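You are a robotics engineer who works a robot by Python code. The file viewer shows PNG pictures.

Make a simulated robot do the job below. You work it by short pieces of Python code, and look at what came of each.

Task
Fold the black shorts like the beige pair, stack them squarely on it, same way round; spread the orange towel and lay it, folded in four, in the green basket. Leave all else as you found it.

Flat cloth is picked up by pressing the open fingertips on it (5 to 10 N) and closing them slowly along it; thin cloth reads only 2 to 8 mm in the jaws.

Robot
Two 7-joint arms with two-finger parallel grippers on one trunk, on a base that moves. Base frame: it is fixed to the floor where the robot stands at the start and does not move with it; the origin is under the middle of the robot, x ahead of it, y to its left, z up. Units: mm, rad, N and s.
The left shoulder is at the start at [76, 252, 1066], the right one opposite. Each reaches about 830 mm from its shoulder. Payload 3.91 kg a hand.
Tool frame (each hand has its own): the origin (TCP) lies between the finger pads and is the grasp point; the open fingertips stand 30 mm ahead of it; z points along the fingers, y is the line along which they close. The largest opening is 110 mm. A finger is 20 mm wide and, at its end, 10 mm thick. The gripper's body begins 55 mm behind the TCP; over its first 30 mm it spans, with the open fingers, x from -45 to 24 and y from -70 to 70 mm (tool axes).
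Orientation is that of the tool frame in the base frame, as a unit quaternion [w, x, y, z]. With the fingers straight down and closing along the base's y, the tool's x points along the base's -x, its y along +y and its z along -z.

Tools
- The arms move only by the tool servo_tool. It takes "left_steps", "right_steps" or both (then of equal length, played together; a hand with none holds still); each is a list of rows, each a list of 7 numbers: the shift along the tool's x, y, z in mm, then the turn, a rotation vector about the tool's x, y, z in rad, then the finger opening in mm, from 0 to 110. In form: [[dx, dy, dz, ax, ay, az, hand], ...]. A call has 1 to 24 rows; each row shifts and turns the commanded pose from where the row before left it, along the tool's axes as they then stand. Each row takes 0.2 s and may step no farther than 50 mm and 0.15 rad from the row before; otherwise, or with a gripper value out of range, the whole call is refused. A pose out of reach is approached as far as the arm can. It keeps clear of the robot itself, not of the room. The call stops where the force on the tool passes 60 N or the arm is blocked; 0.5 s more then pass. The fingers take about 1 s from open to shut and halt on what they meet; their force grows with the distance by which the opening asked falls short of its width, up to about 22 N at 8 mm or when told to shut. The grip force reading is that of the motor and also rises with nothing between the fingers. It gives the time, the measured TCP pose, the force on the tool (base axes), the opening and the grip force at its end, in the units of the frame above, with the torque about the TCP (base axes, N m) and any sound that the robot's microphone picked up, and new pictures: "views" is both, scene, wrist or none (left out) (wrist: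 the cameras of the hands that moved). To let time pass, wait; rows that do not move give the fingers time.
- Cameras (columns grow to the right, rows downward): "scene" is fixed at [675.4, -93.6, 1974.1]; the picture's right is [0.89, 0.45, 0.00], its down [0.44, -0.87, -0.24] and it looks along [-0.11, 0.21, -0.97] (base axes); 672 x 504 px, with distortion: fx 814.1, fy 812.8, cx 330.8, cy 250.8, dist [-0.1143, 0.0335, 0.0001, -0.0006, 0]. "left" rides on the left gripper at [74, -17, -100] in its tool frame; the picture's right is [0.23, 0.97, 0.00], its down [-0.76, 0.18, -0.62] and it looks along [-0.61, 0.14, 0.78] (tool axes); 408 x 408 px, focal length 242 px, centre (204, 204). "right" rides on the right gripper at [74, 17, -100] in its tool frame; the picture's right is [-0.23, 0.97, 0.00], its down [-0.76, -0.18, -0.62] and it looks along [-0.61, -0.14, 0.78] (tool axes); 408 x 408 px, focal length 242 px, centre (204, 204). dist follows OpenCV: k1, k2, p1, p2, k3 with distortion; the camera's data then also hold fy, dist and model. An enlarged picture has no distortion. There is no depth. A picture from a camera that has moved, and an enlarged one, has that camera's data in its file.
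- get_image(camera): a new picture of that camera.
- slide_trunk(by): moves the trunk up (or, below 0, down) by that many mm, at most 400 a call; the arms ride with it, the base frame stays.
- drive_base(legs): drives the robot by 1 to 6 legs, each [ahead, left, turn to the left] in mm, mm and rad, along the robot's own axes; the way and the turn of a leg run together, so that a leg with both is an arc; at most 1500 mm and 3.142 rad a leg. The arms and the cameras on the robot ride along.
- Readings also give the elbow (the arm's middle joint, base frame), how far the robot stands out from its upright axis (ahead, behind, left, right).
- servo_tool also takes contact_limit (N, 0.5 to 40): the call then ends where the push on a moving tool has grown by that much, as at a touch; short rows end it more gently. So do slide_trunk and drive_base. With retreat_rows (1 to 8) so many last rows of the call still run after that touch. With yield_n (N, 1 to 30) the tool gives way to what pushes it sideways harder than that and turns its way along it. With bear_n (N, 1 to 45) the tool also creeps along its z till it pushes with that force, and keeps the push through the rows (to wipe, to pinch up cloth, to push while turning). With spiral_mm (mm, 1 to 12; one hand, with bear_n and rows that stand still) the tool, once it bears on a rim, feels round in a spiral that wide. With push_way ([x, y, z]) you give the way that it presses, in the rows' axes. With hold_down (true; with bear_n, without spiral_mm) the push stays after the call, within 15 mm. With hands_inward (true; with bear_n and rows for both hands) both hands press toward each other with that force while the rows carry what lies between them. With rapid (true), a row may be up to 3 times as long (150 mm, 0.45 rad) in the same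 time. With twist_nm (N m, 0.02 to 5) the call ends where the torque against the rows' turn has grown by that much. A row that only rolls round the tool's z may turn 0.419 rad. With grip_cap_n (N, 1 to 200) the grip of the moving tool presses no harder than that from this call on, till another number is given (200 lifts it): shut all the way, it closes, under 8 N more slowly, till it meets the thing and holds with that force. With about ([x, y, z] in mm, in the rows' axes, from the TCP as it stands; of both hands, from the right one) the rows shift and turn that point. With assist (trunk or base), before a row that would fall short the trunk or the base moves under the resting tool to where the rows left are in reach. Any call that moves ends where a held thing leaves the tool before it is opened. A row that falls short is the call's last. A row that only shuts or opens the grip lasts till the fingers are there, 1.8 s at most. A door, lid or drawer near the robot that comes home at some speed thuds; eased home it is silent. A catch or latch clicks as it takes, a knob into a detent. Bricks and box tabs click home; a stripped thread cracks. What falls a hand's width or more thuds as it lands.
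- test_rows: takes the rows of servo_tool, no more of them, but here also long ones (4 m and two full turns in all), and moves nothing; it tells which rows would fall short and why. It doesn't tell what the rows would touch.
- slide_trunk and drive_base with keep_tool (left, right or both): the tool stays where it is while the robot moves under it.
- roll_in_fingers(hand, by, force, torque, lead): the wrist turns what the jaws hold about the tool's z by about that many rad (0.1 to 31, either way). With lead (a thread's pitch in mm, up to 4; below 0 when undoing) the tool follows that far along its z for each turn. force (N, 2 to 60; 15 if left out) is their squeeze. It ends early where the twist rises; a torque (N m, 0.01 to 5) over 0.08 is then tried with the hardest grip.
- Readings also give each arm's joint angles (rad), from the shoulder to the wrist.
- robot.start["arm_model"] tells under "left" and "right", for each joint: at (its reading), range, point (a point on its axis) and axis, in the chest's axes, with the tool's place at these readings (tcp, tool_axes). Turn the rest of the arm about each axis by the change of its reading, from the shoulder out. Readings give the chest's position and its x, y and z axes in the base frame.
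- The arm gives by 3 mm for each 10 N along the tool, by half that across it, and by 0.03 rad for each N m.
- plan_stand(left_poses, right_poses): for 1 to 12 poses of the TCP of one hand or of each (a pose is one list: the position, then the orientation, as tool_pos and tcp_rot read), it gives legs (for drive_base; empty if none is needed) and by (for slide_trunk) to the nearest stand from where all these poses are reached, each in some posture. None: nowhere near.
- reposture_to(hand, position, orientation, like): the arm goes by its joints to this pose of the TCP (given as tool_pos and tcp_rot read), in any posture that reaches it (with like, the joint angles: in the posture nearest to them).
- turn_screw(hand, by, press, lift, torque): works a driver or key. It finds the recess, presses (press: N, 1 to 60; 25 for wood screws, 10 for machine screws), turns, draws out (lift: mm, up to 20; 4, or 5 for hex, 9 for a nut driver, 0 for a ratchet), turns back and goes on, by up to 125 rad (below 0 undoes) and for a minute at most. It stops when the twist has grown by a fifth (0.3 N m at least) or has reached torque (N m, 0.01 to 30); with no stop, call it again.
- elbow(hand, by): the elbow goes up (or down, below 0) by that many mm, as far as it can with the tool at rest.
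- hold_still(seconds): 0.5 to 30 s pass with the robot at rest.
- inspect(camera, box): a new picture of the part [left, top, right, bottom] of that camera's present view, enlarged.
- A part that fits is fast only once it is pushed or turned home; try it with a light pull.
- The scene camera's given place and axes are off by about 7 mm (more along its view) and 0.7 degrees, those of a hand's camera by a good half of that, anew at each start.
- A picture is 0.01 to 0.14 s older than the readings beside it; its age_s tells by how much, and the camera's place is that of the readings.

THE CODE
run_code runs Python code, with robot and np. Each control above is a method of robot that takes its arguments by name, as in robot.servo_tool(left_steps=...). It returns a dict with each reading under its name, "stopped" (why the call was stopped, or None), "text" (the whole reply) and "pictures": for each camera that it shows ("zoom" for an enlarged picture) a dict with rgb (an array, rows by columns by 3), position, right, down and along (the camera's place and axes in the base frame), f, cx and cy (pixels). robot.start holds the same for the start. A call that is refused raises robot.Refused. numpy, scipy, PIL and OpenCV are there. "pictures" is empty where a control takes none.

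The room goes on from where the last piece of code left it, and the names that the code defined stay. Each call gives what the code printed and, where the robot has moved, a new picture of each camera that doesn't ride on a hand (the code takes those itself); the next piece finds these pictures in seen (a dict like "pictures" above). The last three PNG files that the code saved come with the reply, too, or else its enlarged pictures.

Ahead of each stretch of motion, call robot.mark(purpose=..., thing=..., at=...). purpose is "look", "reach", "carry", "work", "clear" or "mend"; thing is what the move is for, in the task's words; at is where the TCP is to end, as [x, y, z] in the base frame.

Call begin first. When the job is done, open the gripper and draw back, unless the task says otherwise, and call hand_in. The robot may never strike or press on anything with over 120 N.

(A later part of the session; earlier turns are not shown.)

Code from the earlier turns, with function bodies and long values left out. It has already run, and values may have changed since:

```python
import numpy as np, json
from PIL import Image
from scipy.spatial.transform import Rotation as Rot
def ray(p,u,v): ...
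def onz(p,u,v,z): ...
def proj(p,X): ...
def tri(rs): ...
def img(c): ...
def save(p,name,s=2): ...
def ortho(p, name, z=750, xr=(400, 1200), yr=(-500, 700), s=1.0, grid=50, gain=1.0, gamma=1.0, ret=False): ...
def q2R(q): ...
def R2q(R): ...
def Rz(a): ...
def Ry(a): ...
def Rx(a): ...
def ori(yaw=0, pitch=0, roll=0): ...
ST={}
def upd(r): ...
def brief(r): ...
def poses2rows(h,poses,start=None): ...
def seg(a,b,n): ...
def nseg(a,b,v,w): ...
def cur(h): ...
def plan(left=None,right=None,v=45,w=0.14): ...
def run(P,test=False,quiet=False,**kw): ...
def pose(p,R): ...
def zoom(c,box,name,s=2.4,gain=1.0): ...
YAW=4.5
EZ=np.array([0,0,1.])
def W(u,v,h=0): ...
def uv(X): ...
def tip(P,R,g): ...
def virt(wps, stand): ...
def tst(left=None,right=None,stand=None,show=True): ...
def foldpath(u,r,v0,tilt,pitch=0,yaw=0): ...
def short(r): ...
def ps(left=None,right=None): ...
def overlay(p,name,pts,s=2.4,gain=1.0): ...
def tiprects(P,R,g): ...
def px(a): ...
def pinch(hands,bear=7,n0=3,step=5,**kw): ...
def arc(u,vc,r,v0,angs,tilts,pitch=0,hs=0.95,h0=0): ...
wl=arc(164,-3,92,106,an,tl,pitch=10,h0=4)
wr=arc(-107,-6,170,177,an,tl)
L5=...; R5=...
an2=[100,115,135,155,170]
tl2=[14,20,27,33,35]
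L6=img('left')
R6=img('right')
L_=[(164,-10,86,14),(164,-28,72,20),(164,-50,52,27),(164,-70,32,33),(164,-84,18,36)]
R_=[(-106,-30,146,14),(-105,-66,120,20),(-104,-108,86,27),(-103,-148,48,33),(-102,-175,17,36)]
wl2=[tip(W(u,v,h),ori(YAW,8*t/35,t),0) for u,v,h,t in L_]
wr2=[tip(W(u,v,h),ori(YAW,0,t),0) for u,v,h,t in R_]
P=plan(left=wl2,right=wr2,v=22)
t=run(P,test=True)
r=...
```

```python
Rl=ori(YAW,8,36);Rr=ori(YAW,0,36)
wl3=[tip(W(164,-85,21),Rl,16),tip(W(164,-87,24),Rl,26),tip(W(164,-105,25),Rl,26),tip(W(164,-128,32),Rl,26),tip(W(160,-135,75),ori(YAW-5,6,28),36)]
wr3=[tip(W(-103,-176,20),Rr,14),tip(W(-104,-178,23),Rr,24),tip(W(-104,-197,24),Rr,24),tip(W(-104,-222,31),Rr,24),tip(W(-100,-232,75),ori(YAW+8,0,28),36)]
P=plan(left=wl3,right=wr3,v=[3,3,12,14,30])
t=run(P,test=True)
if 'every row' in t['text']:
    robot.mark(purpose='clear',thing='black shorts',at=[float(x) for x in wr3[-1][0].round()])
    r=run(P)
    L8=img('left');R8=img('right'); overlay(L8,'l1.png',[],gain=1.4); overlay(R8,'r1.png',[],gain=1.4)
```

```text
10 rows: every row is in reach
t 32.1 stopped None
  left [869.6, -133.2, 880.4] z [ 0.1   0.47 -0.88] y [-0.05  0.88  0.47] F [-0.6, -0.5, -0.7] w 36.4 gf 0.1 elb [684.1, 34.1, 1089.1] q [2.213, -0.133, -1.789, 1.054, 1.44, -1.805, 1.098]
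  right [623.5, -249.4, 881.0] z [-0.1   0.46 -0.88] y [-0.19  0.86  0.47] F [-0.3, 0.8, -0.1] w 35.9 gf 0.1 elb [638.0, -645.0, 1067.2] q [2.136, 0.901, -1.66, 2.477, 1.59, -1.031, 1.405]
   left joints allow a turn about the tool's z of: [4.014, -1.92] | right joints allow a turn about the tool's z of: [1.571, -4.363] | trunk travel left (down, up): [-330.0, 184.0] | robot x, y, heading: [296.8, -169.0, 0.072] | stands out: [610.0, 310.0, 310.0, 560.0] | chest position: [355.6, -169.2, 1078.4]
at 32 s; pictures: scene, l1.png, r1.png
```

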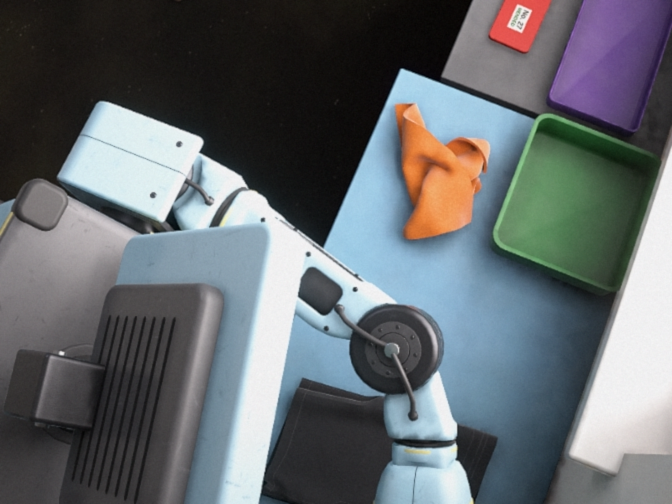

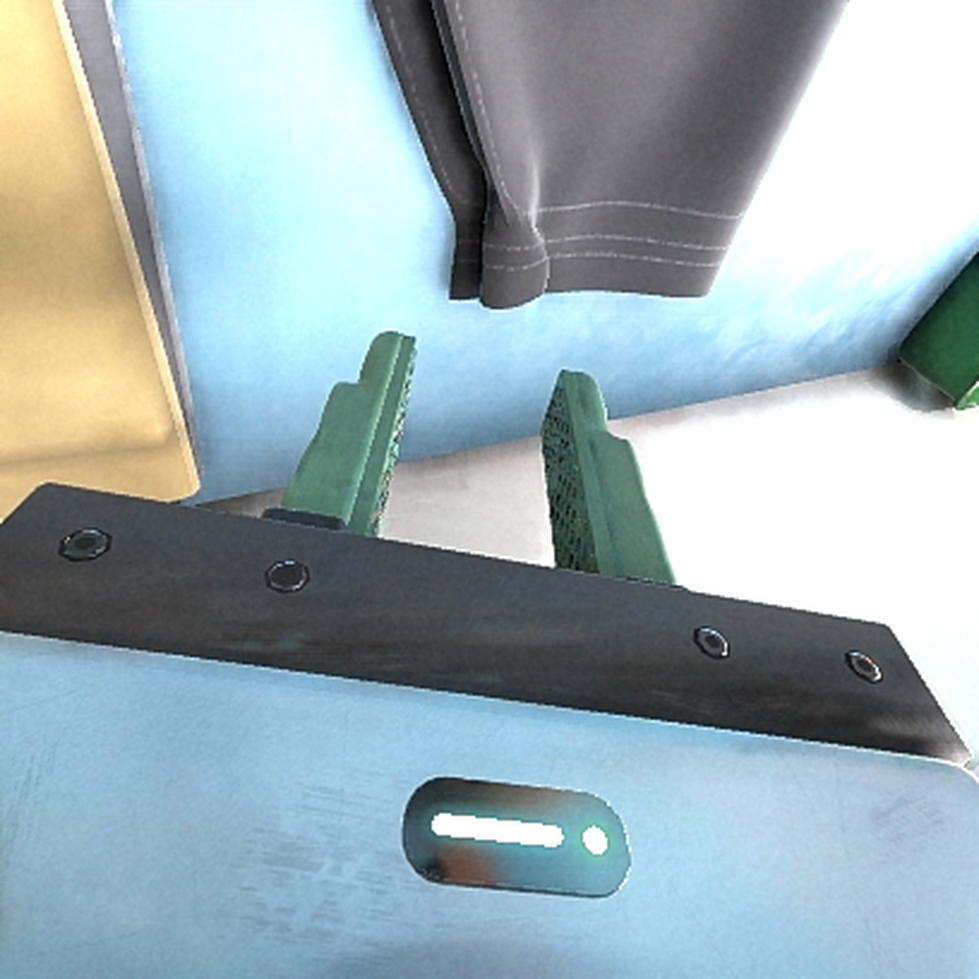

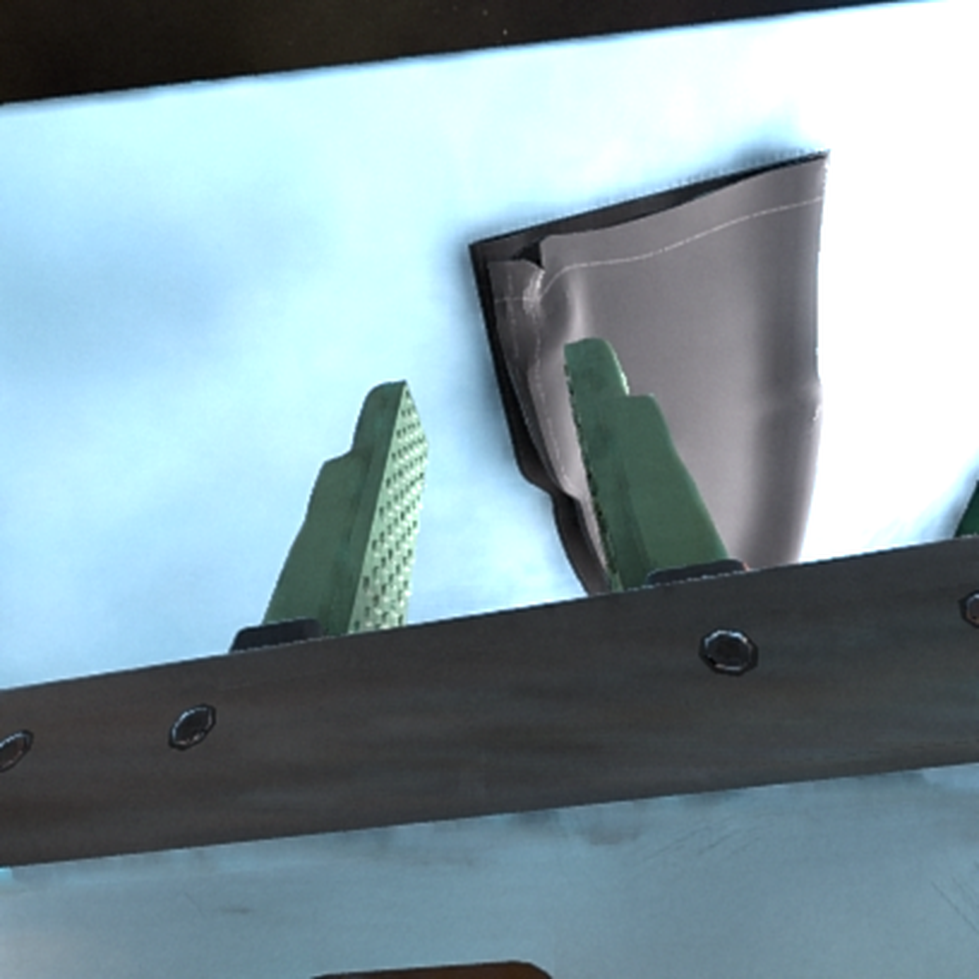

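```python
Za=zoom('left',[170,55,250,135],'l1.png',gain=1.8); Zb=zoom('right',[185,80,275,170],'r1.png',gain=1.8)
a=ortho(L8,'',z=786,xr=(540,940),yr=(-260,80),s=1.6,gain=1.4,ret=True); b=ortho(R8,'',z=786,xr=(540,940),yr=(-260,80),s=1.6,gain=1.4,ret=True)
Image.fromarray(np.hstack([a,b])).save('o.png')
```

```text
at 32 s; pictures: l1.png, r1.png, o.png
```

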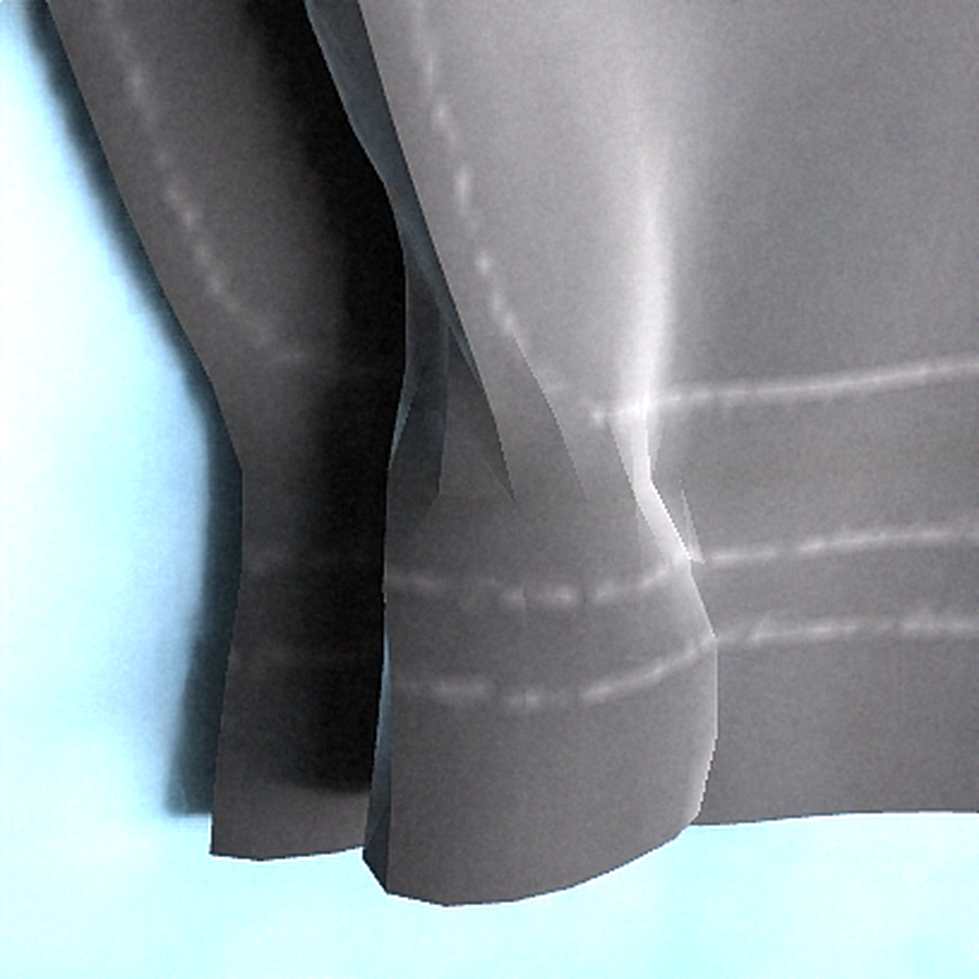

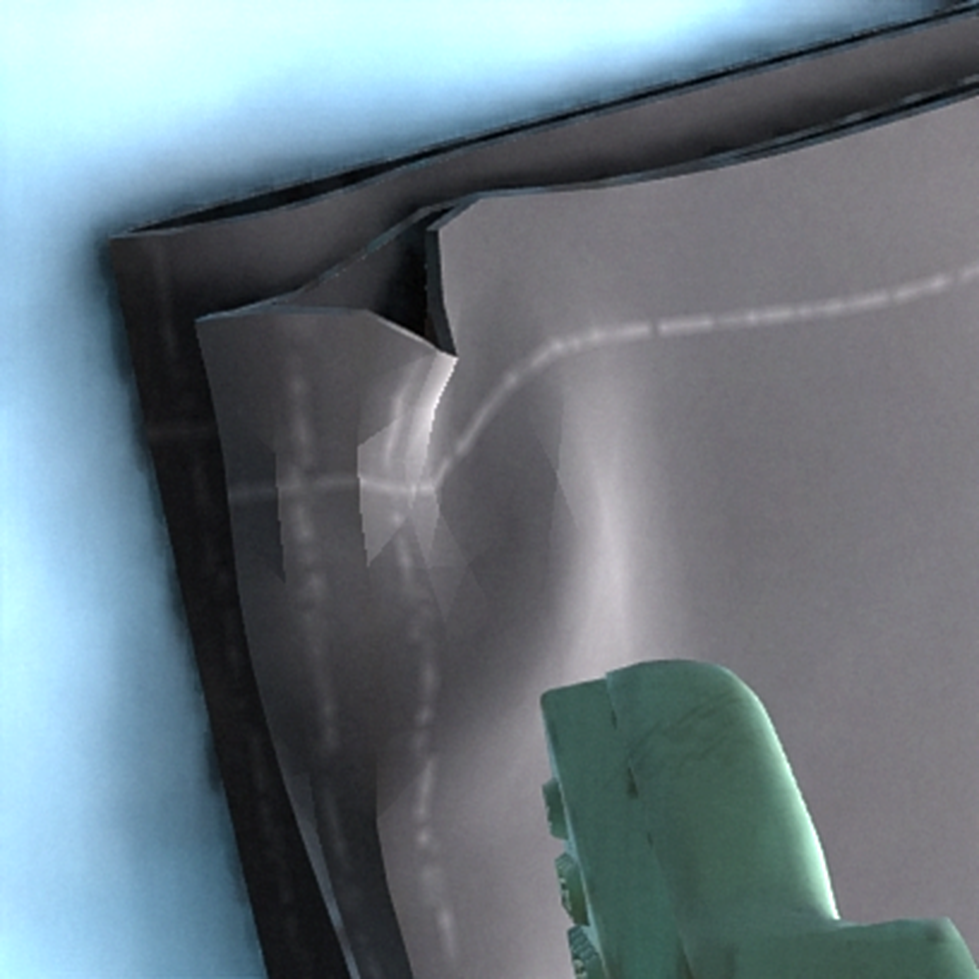

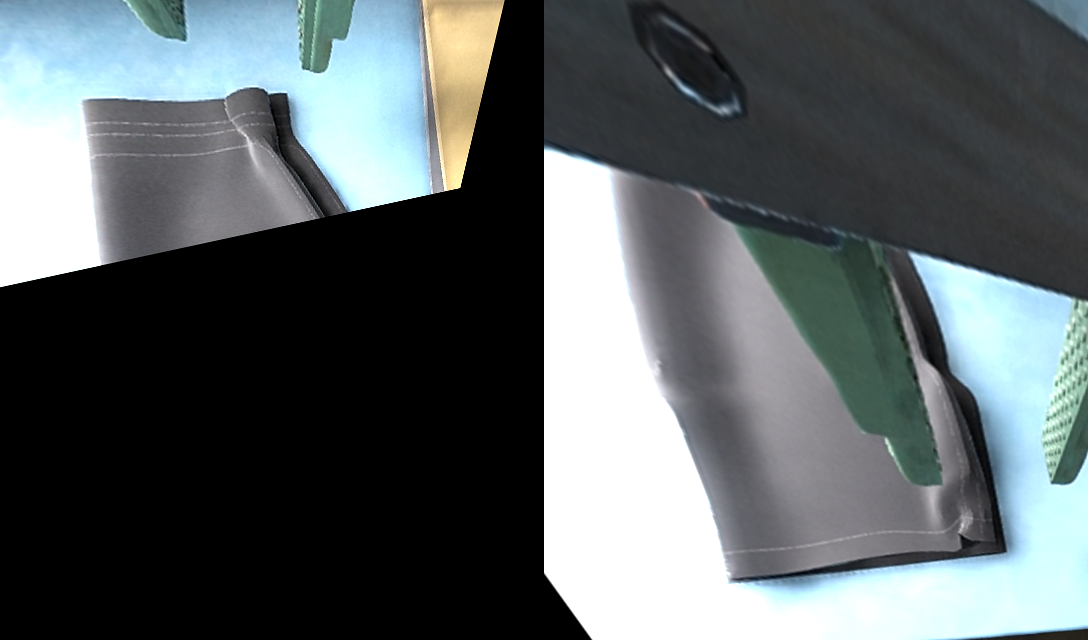

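```python
PY=6.3; PO=np.array([777.5,-204,806.]); PU=np.array([np.cos(np.radians(PY)),np.sin(np.radians(PY)),0]); PV=np.array([-PU[1],PU[0],0])
def WP(u,v,h): return PO+u*PU+v*PV+h*EZ
def uvp(X): d=np.array(X,float)-PO; return np.array([d@PU,d@PV,d[2]])
def oriP(h,yaw,lean,out=6):
    R=ori(yaw+(-90 if h=='left' else 90),out)
    ax=Rz(yaw)@np.array([0,-1.,0])
    return Rot.from_rotvec(ax*np.radians(lean)).as_matrix()@R
def seq(h,v,out):
    return [tip(W(17,v,70),oriP(h,YAW,0,out),70),tip(W(17,v,3),oriP(h,YAW,0,out),70),tip(W(30,v,170),oriP(h,YAW,10,out),0),tip(WP(145,v,140),oriP(h,PY,30,out),0),tip(WP(90,v,80),oriP(h,PY,42,out),0),tip(WP(33,v,22),oriP(h,PY,55,out),0),tip(WP(-20,v,25),oriP(h,PY,55,out),25)]
for vl,vr,out in[(-38,-145,6),(-35,-150,6),(-35,-150,3),(-30,-152,8)]:
    print(vl,vr,out); tst(left=seq('left',vl,out),right=seq('right',vr,out))
```

```text
-38 -145 6
None right hand would fall short: row 7 (row 7: joint 4 at its end (1 is at the shoulder); short by 22.0 mm and 0.0 rad; the last pose is in reach with the trunk moved by 50.0 mm; with assist the robot looks for a place from which the rows are in reach)
-35 -150 6
None right hand would fall short: row 7 (row 7: joint 4 at its end (1 is at the shoulder); short by 22.0 mm and 0.0 rad; the last pose is in reach with the trunk moved by 50.0 mm; with assist the robot looks for a place from which the rows are in reach)
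-35 -150 3
None right hand would fall short: row 7 (row 7: joint 4 at its end (1 is at the shoulder); short by 23.0 mm and 0.0 rad; the last pose is in reach with the trunk moved by 50.0 mm; with assist the robot looks for a place from which the rows are in reach)
-30 -152 8
None right hand would fall short: row 7 (row 7: joint 4 at its end (1 is at the shoulder); short by 21.0 mm and 0.0 rad; the last pose is in reach with the trunk moved by 50.0 mm; with assist the robot looks for a place from which the rows are in reach)
at 32 s; pictures: scene
```

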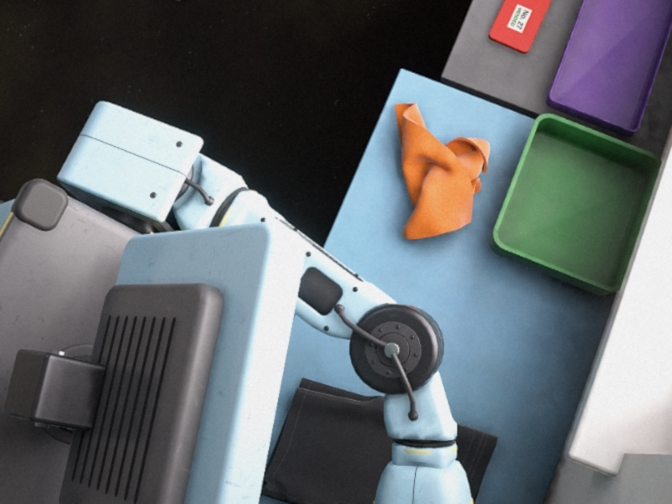

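```python
OUT=4
hl=tip(W(17,-36,75),oriP('left',YAW,0,OUT),70); hr=tip(W(17,-145,75),oriP('right',YAW,0,OUT),70)
ml=tip(W(100,-55,95),ori(YAW-45,6,12),55); mr=tip(W(-45,-200,95),ori(YAW+52,3,12),55)
P=plan(left=[ml,hl],right=[mr,hr])
t=run(P,test=True)
if 'every row' in t['text']:
    robot.mark(purpose='reach',thing='black shorts',at=[float(x) for x in hr[0].round()])
    r=run(P)
    L9=img('left');R9=img('right')
    rects=tiprects(W(17,-36,5),hl[1],70)+tiprects(W(17,-145,5),hr[1],70)
    overlay(L9,'l1.png',rects,gain=1.4); overlay(R9,'r1.png',rects,gain=1.4)
    a=ortho(L9,'',z=786,xr=(540,940),yr=(-260,80),s=1.6,gain=1.4,ret=True); b=ortho(R9,'',z=786,xr=(540,940),yr=(-260,80),s=1.6,gain=1.4,ret=True)
    Image.fromarray(np.hstack([a,b])).save('o.png')
```

```text
12 rows: every row is in reach
t 35.1 stopped None
  left [721.4, -28.6, 885.5] z [ 0.   -0.06 -1.  ] y [ 1.    0.07 -0.  ] F [0.3, 0.0, 0.0] w 70.4 gf 0.0 elb [625.9, 277.0, 1086.0] q [2.199, 0.637, -1.628, 2.066, 1.627, -1.47, -0.14]
  right [731.1, -141.2, 883.4] z [-0.    0.07 -1.  ] y [-1.   -0.07 -0.  ] F [-0.1, 0.0, 0.0] w 70.9 gf 0.1 elb [721.1, -462.0, 1096.9] q [2.225, 0.29, -1.66, 1.857, 1.642, -1.417, -0.012]
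   left joints allow a turn about the tool's z of: [2.793, -3.142] | right joints allow a turn about the tool's z of: [2.967, -2.967] | trunk travel left (down, up): [-330.0, 184.0] | robot x, y, heading: [296.8, -168.9, 0.072] | stands out: [490.0, 310.0, 490.0, 370.0] | chest position: [355.6, -169.4, 1078.1]
at 35 s; pictures: scene, l1.png, r1.png, o.png
```

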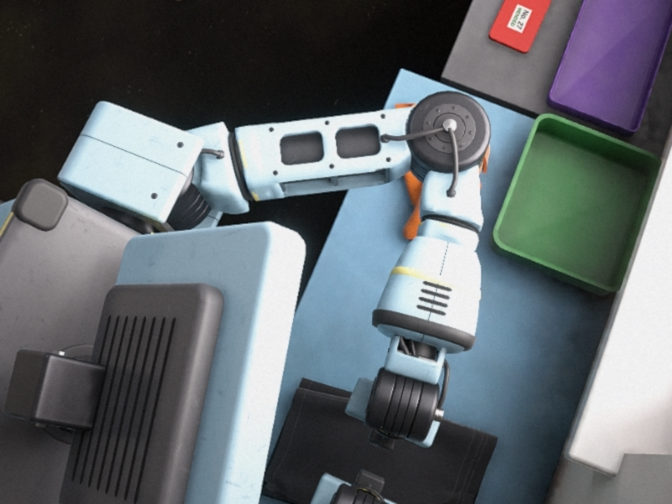

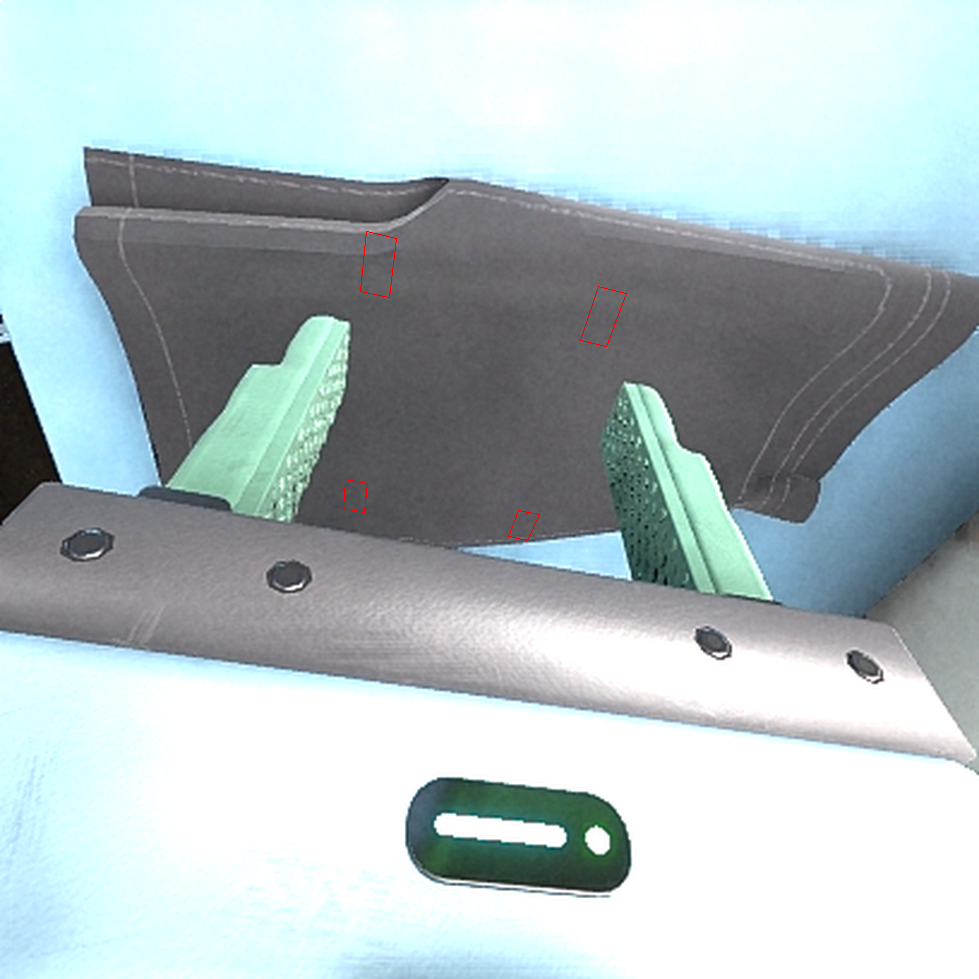

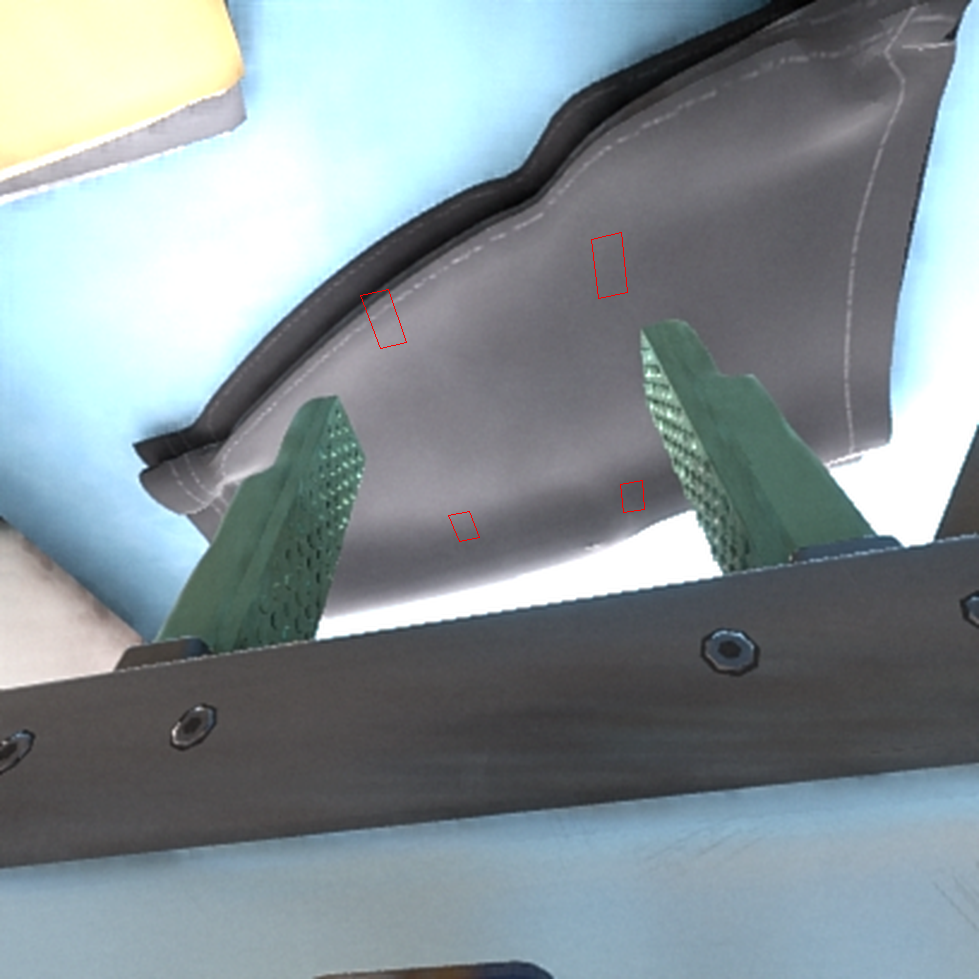

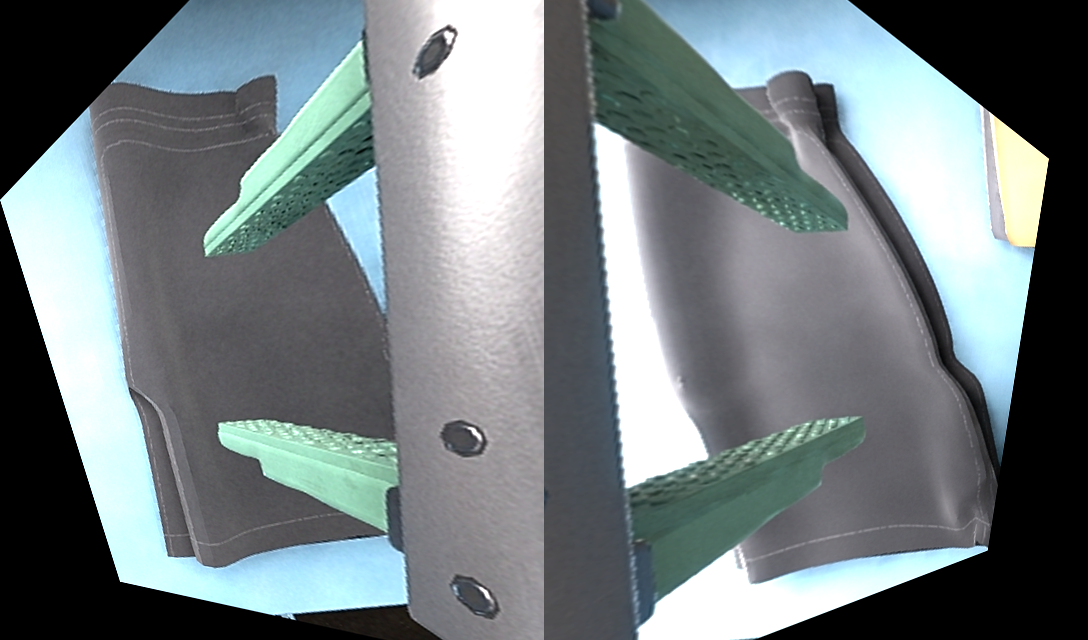

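```python
OUT=6; VL,VR=-43,-142
tst(left=seq('left',VL,OUT)[1:6],right=seq('right',VR,OUT)[1:6])
gl=tip(W(17,VL,24),oriP('left',YAW,0,OUT),64); gr=tip(W(17,VR,24),oriP('right',YAW,0,OUT),64)
P=plan(left=[gl],right=[gr],v=25)
t=run(P,test=True)
if 'every row' in t['text']:
    robot.mark(purpose='reach',thing='black shorts',at=[float(x) for x in W(17,VR,36).round()])
    run(P,quiet=True)
    r=run(plan(left=[tip(W(17,VL,0),gl[1],64)],right=[tip(W(17,VR,0),gr[1],64)],v=4),contact_limit=3)
    La=img('left');Ra=img('right'); overlay(La,'l1.png',[],gain=1.3); overlay(Ra,'r1.png',[],gain=1.3)
```

```text
None every row is in reach
3 rows: every row is in reach
t 38.4 stopped stopped in row 7 (left hand): the force on the tool changed by as much as was asked; the commanded pose now lies on the row's line, as far along as the tool got
  left [722.2, -34.6, 816.0] z [ 0.01 -0.1  -0.99] y [1.   0.09 0.  ] F [0.4, 0.5, 2.6] w 63.2 gf 0.1 elb [627.1, 276.0, 1047.1] q [2.066, 0.632, -1.702, 2.051, 1.459, -1.346, -0.127]
  right [730.3, -139.2, 815.3] z [-0.01  0.11 -0.99] y [-1.   -0.08 -0.  ] F [-0.1, 0.1, -0.1] w 62.9 gf 0.1 elb [722.1, -463.0, 1057.0] q [2.11, 0.291, -1.745, 1.85, 1.506, -1.297, -0.01]
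   left joints allow a turn about the tool's z of: [2.793, -3.142] | right joints allow a turn about the tool's z of: [2.967, -2.967] | trunk travel left (down, up): [-330.0, 184.0] | robot x, y, heading: [296.8, -168.9, 0.072] | stands out: [490.0, 310.0, 490.0, 380.0] | chest position: [355.4, -169.2, 1078.6] | stopped in row 7 (left hand): the force on the tool changed by as much as was asked; the commanded pose now lies on the row's line, as far along as the tool got
at 38 s; pictures: scene, l1.png, r1.png
```

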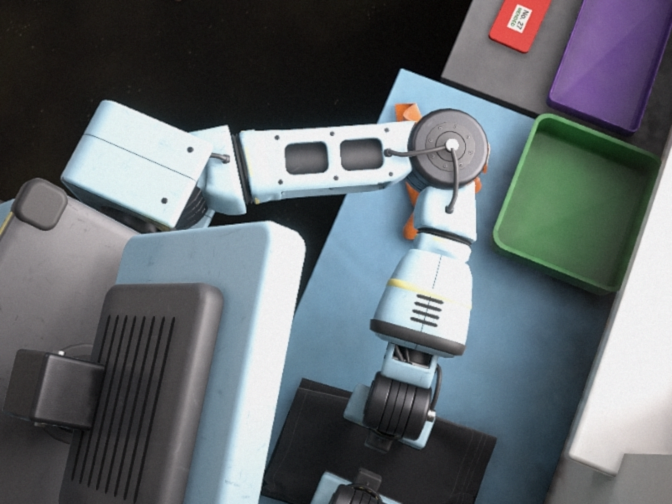

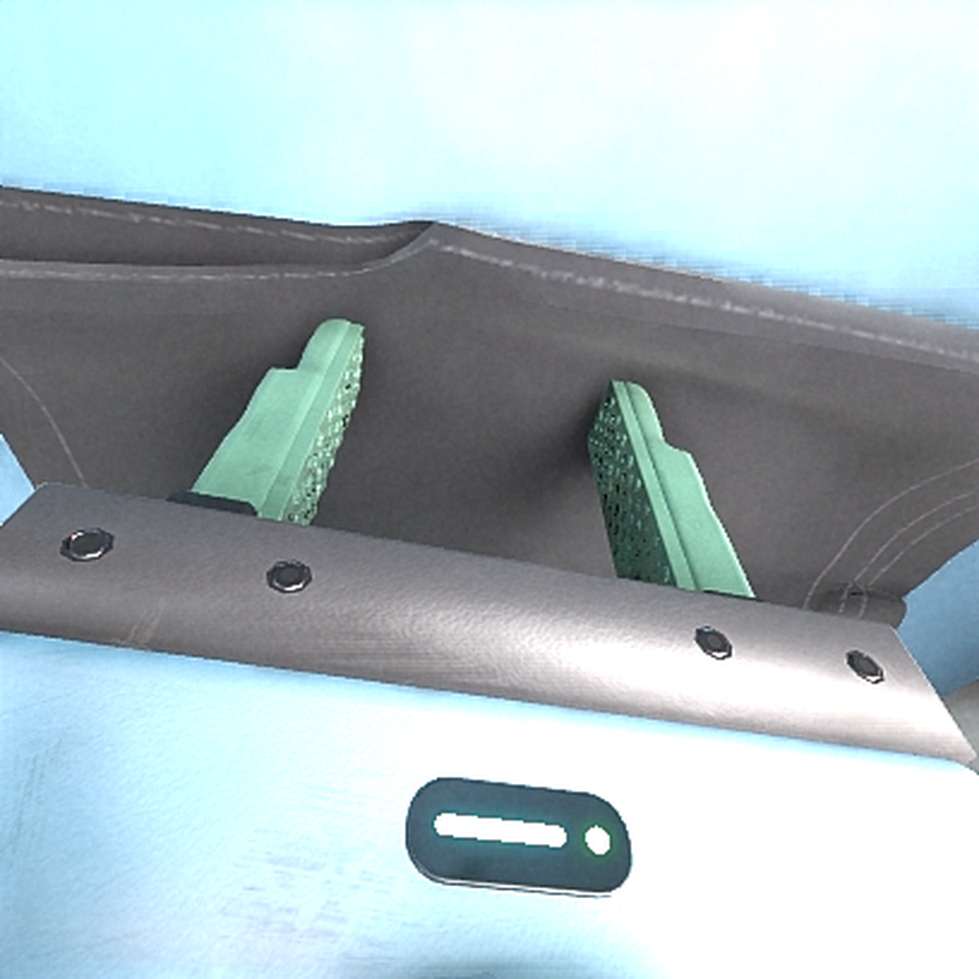

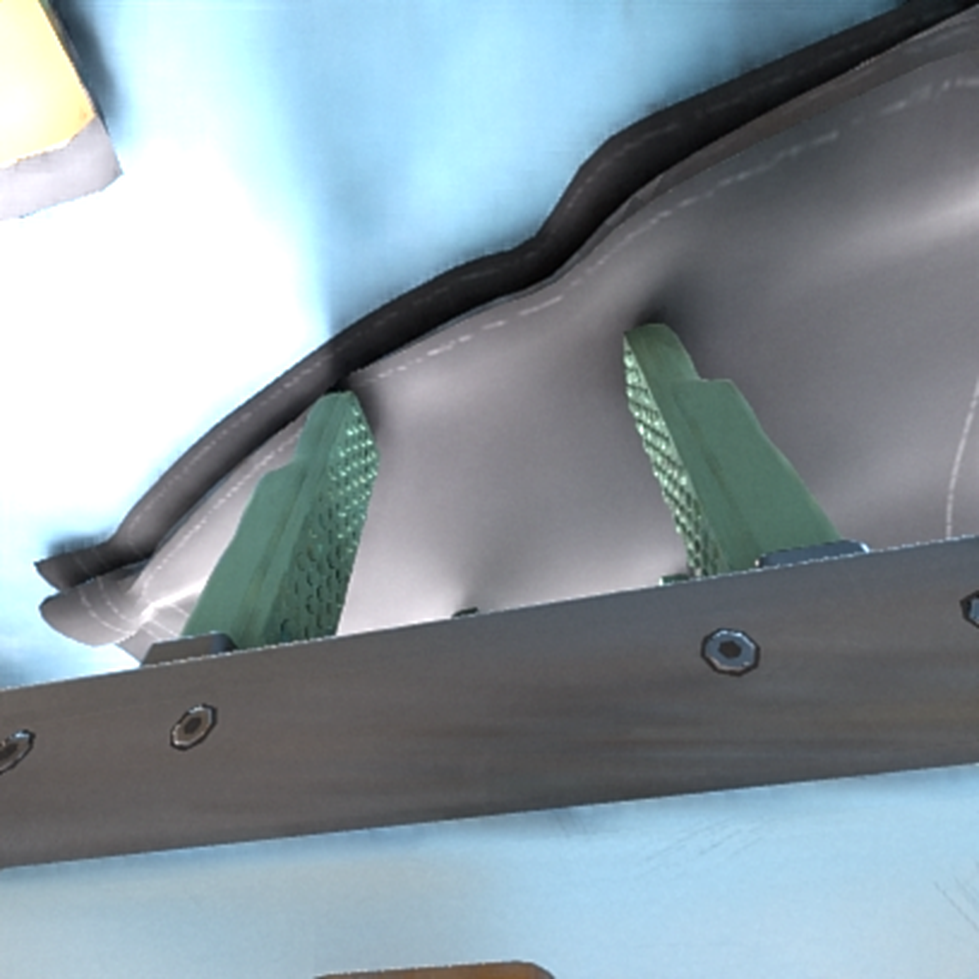

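```python
robot.mark(purpose='work',thing='black shorts',at=[float(x) for x in W(17,VR,33).round()])
r=pinch(['left','right'],bear=9,n0=2,step=5)
La=img('left');Ra=img('right'); overlay(La,'l1.png',[],gain=1.3); overlay(Ra,'r1.png',[],gain=1.3)
Zb=zoom('right',[140,80,270,210],'z1.png',gain=1.8)
```

```text
t 44.2 stopped None
  left [721.8, -35.4, 815.2] z [ 0.02 -0.11 -0.99] y [1.   0.08 0.01] F [-1.0, -0.9, 9.7] w 10.5 gf 20.2 elb [626.0, 276.9, 1044.9] q [2.058, 0.634, -1.696, 2.053, 1.45, -1.342, -0.129]
  right [729.5, -138.6, 810.6] z [-0.01  0.11 -0.99] y [-1.   -0.08 -0.  ] F [-0.6, 0.6, 8.1] w 9.7 gf 22.2 elb [721.9, -462.9, 1053.0] q [2.098, 0.291, -1.745, 1.847, 1.492, -1.293, -0.014]
   left joints allow a turn about the tool's z of: [2.793, -3.142] | right joints allow a turn about the tool's z of: [2.967, -2.967] | trunk travel left (down, up): [-330.0, 184.0] | robot x, y, heading: [296.8, -168.9, 0.072] | stands out: [490.0, 310.0, 490.0, 380.0] | chest position: [354.8, -169.5, 1078.6]
at 45 s; pictures: scene, l1.png, r1.png, z1.png
```

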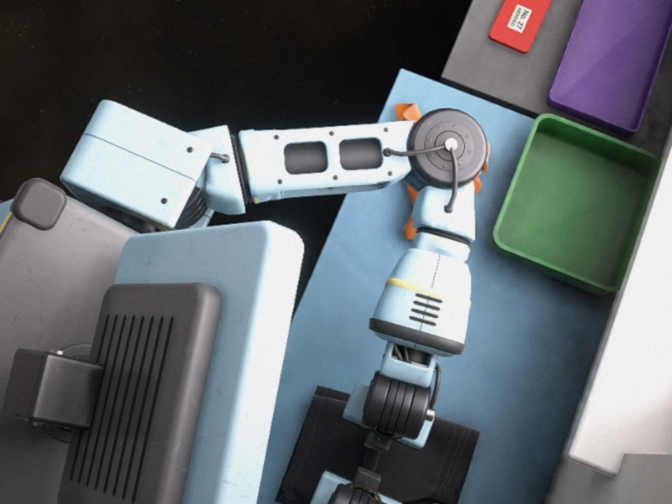

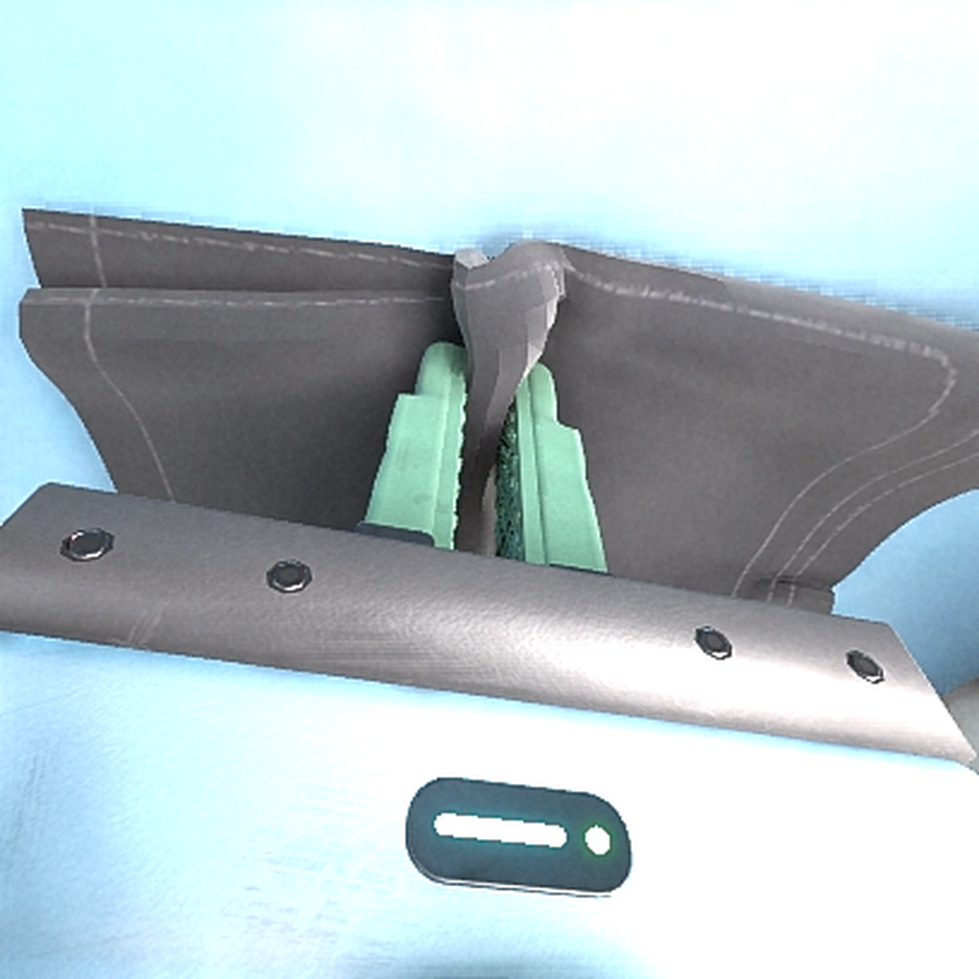

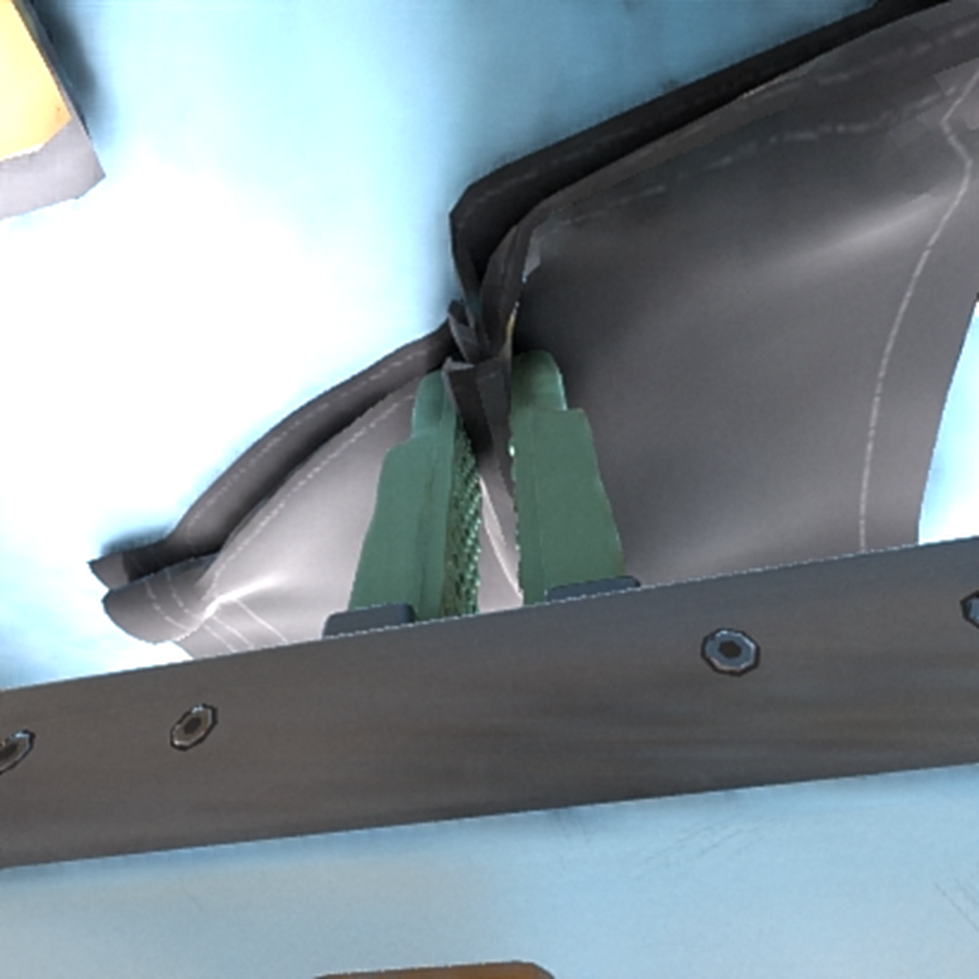

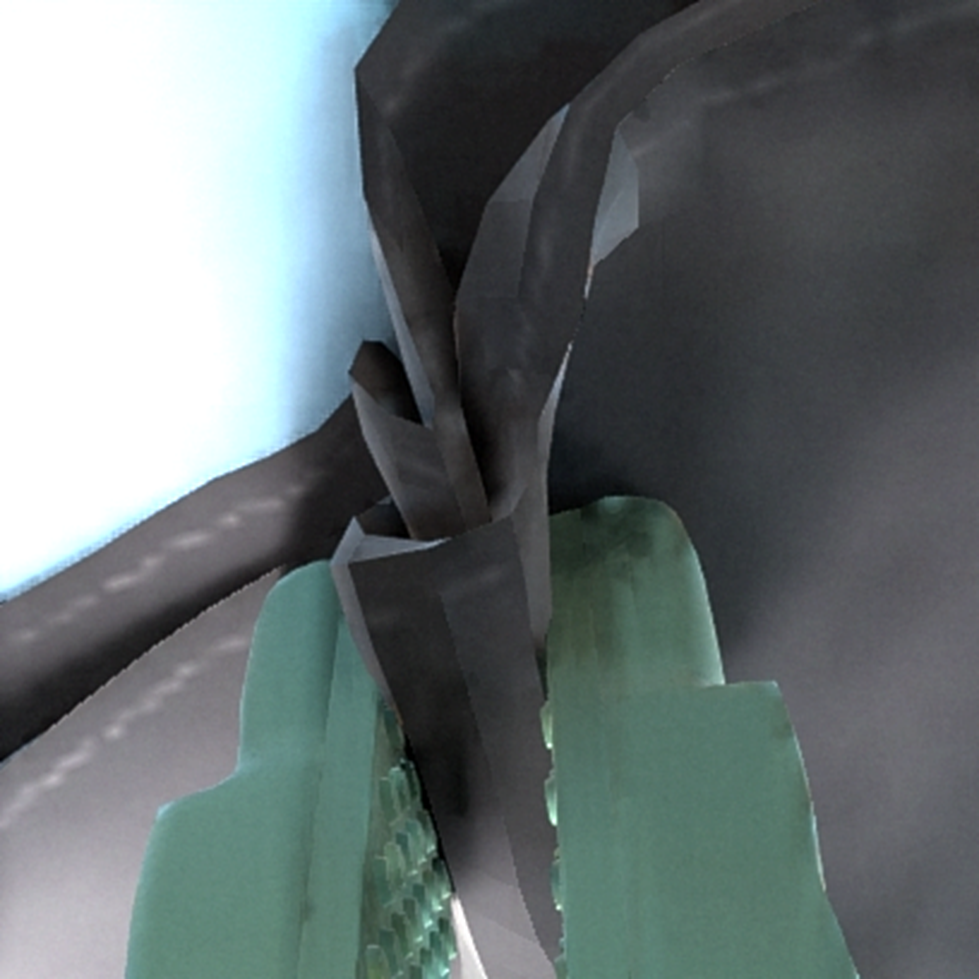

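```python
def two(fn,u,h,yaw,lean,g=0,dv=0):
    return tip(fn(u,VL+dv,h+4),oriP('left',yaw,lean,OUT),g),tip(fn(u,VR+dv,h),oriP('right',yaw,lean,OUT),g)
ws=[two(W,17,30,YAW,0),two(W,17,150,YAW,0),two(W,35,185,YAW+0.5,6,dv=-40),two(WP,105,160,PY,18)]
P=plan(left=[w[0] for w in ws],right=[w[1] for w in ws],v=[15,25,25,28])
t=run(P,test=True)
if 'every row' in t['text']:
    robot.mark(purpose='carry',thing='black shorts',at=[float(x) for x in ws[-1][1][0].round()])
    r=run(P)
    pile=np.array([[777.5,-204.1,806],[794.3,-378.6,806],[896.7,-381.6,806],[910,-327,806],[958.8,-298.6,806],[946.3,-183.1,806],[777.5,-204.1,806]])
    Lb=img('left');Rb=img('right'); overlay(Lb,'l1.png',[pile],gain=1.3); overlay(Rb,'r1.png',[pile],gain=1.3)
```

```text
18 rows: every row is in reach
t 50.5 stopped None
  left [878.4, -233.4, 994.3] z [ 0.31 -0.07 -0.95] y [0.95 0.1  0.3 ] F [0.5, -1.2, -0.8] w 9.4 gf 17.9 elb [678.0, 53.0, 1144.1] q [2.37, -0.072, -1.567, 1.18, 1.531, -1.464, -0.288]
  right [890.3, -336.9, 990.4] z [ 0.29  0.13 -0.95] y [-0.95 -0.1  -0.3 ] F [-0.1, 2.0, -0.9] w 8.8 gf 20.0 elb [659.1, -611.0, 1120.2] q [2.337, 0.771, -1.538, 1.737, 1.56, -1.454, -0.646]
   left joints allow a turn about the tool's z of: [2.618, -3.316] | right joints allow a turn about the tool's z of: [3.665, -2.269] | trunk travel left (down, up): [-330.0, 184.0] | robot x, y, heading: [296.8, -169.0, 0.072] | stands out: [620.0, 310.0, 310.0, 530.0] | chest position: [356.4, -169.2, 1076.3]
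at 51 s; pictures: scene, l1.png, r1.png
```

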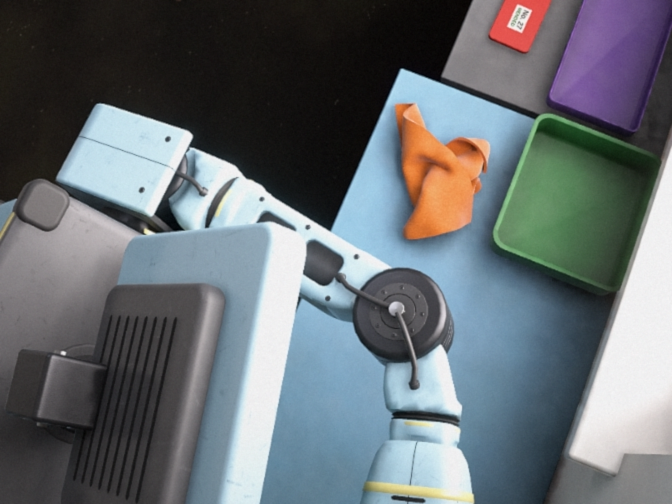

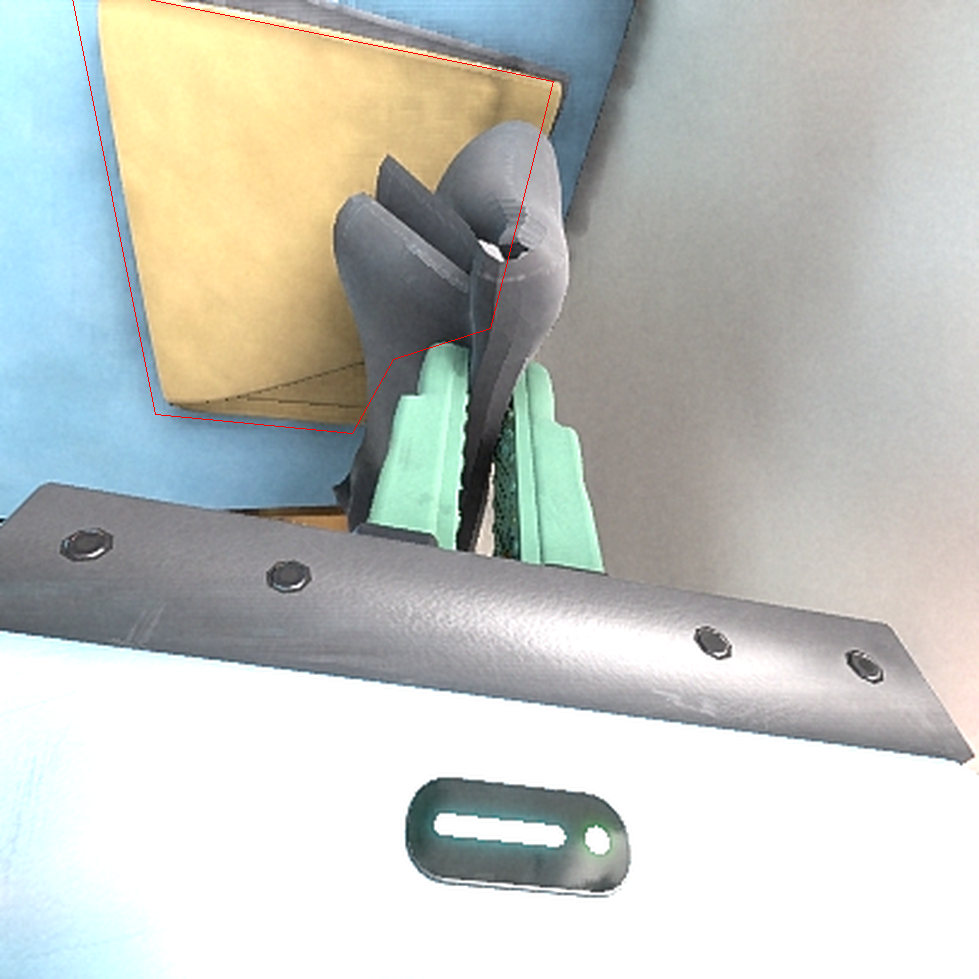

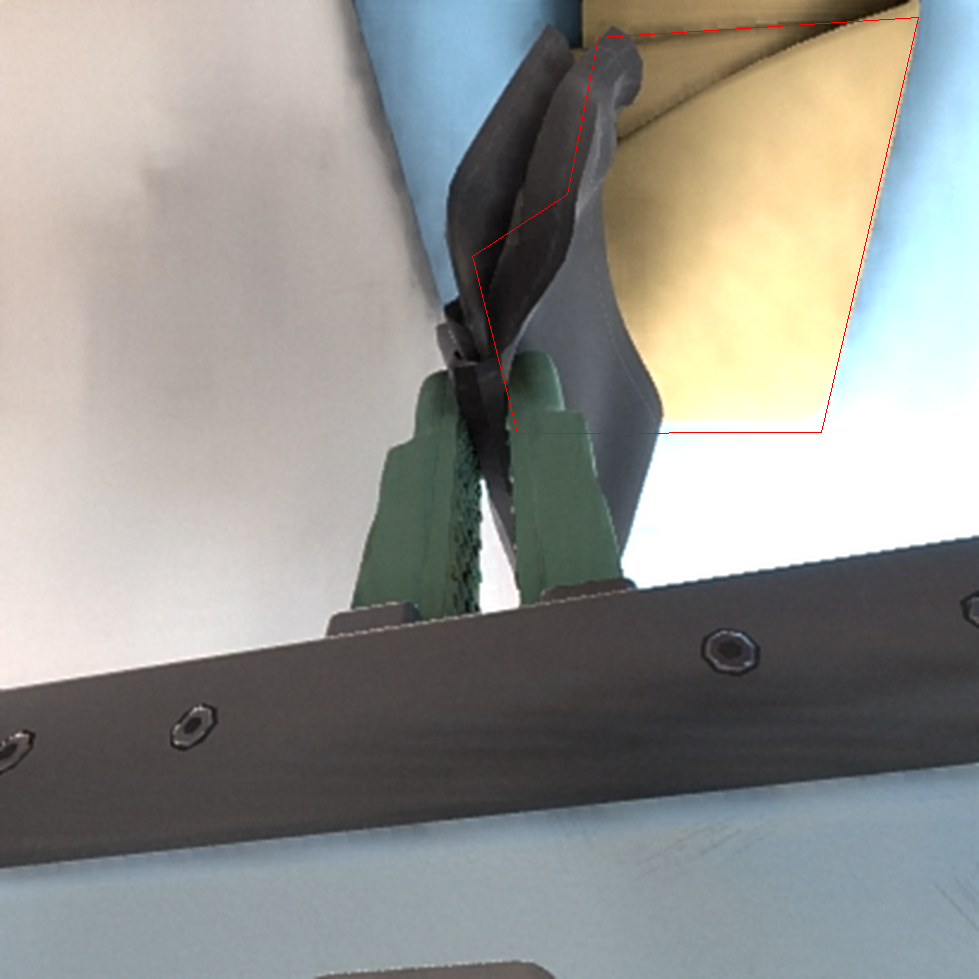

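```python
for n,a,b in[('inner hem',(358,195),(662,412)),('outer hem',(334,489),(640,70))]:
    X,e=tri([ray(Lb,*px(a)),ray(Rb,*px(b))]); print(n,uvp(X).round(1),np.round(e,1))
for z in(835,850):
    print(z,'waist end',[uvp(onz(Lb,*px(a),z)).round(0) for a in[(525,122),(440,185),(556,170)]])
for z in(860,870): print(z,'hem',[uvp(onz(Lb,*px(a),z)).round(0) for a in[(358,195),(388,155)]],[uvp(onz(Rb,*px(a),z)).round(0) for a in[(551,25),(615,28),(662,412)]])
print('pile in L',[uvp(onz(Lb,*px(a),806)).round(0) for a in[(170,405),(563,85),(100,10)]])
print('pile in R',[uvp(onz(Rb,*px(a),806)).round(0) for a in[(918,10),(583,0),(583,45)]])
print('wall',[uvp(onz(Lb,*px(a),779)).round(0) for a in[(635,0),(568,215)]],[uvp(onz(Rb,*px(a),779)).round(0) for a in[(353,0),(440,310)]])
Za=zoom('left',[125,40,255,170],'l1.png',gain=1.8)
```

```text
inner hem [ 83.  -40.7  34.1] [5.7 5.7]
outer hem [  81.4 -186.1   49.1] [2.4 2.4]
835 waist end [array([151.,  -8.,  29.]), array([121., -35.,  29.]), array([169., -23.,  29.])]
850 waist end [array([145.,  -5.,  44.]), array([117., -30.,  44.]), array([162., -18.,  44.])]
860 hem [array([ 86., -34.,  54.]), array([ 95., -19.,  54.])] [array([ 103., -203.,   54.]), array([  85., -199.,   54.]), array([ 75., -58.,  54.])]
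870 hem [array([ 84., -30.,  64.]), array([ 93., -17.,  64.])] [array([ 101., -204.,   64.]), array([  83., -200.,   64.]), array([ 74., -66.,  64.])]
pile in L [array([   5., -169.,    0.]), array([175.,   2.,   0.]), array([ 7., -6.,  0.])]
pile in R [array([  -2., -177.,    0.]), array([ 103., -201.,    0.]), array([ 105., -188.,    0.])]
wall [array([210.,  33., -27.]), array([210., -59., -27.])] [array([ 206., -218.,  -27.]), array([211., -72., -27.])]
at 53 s; pictures: l1.png
```

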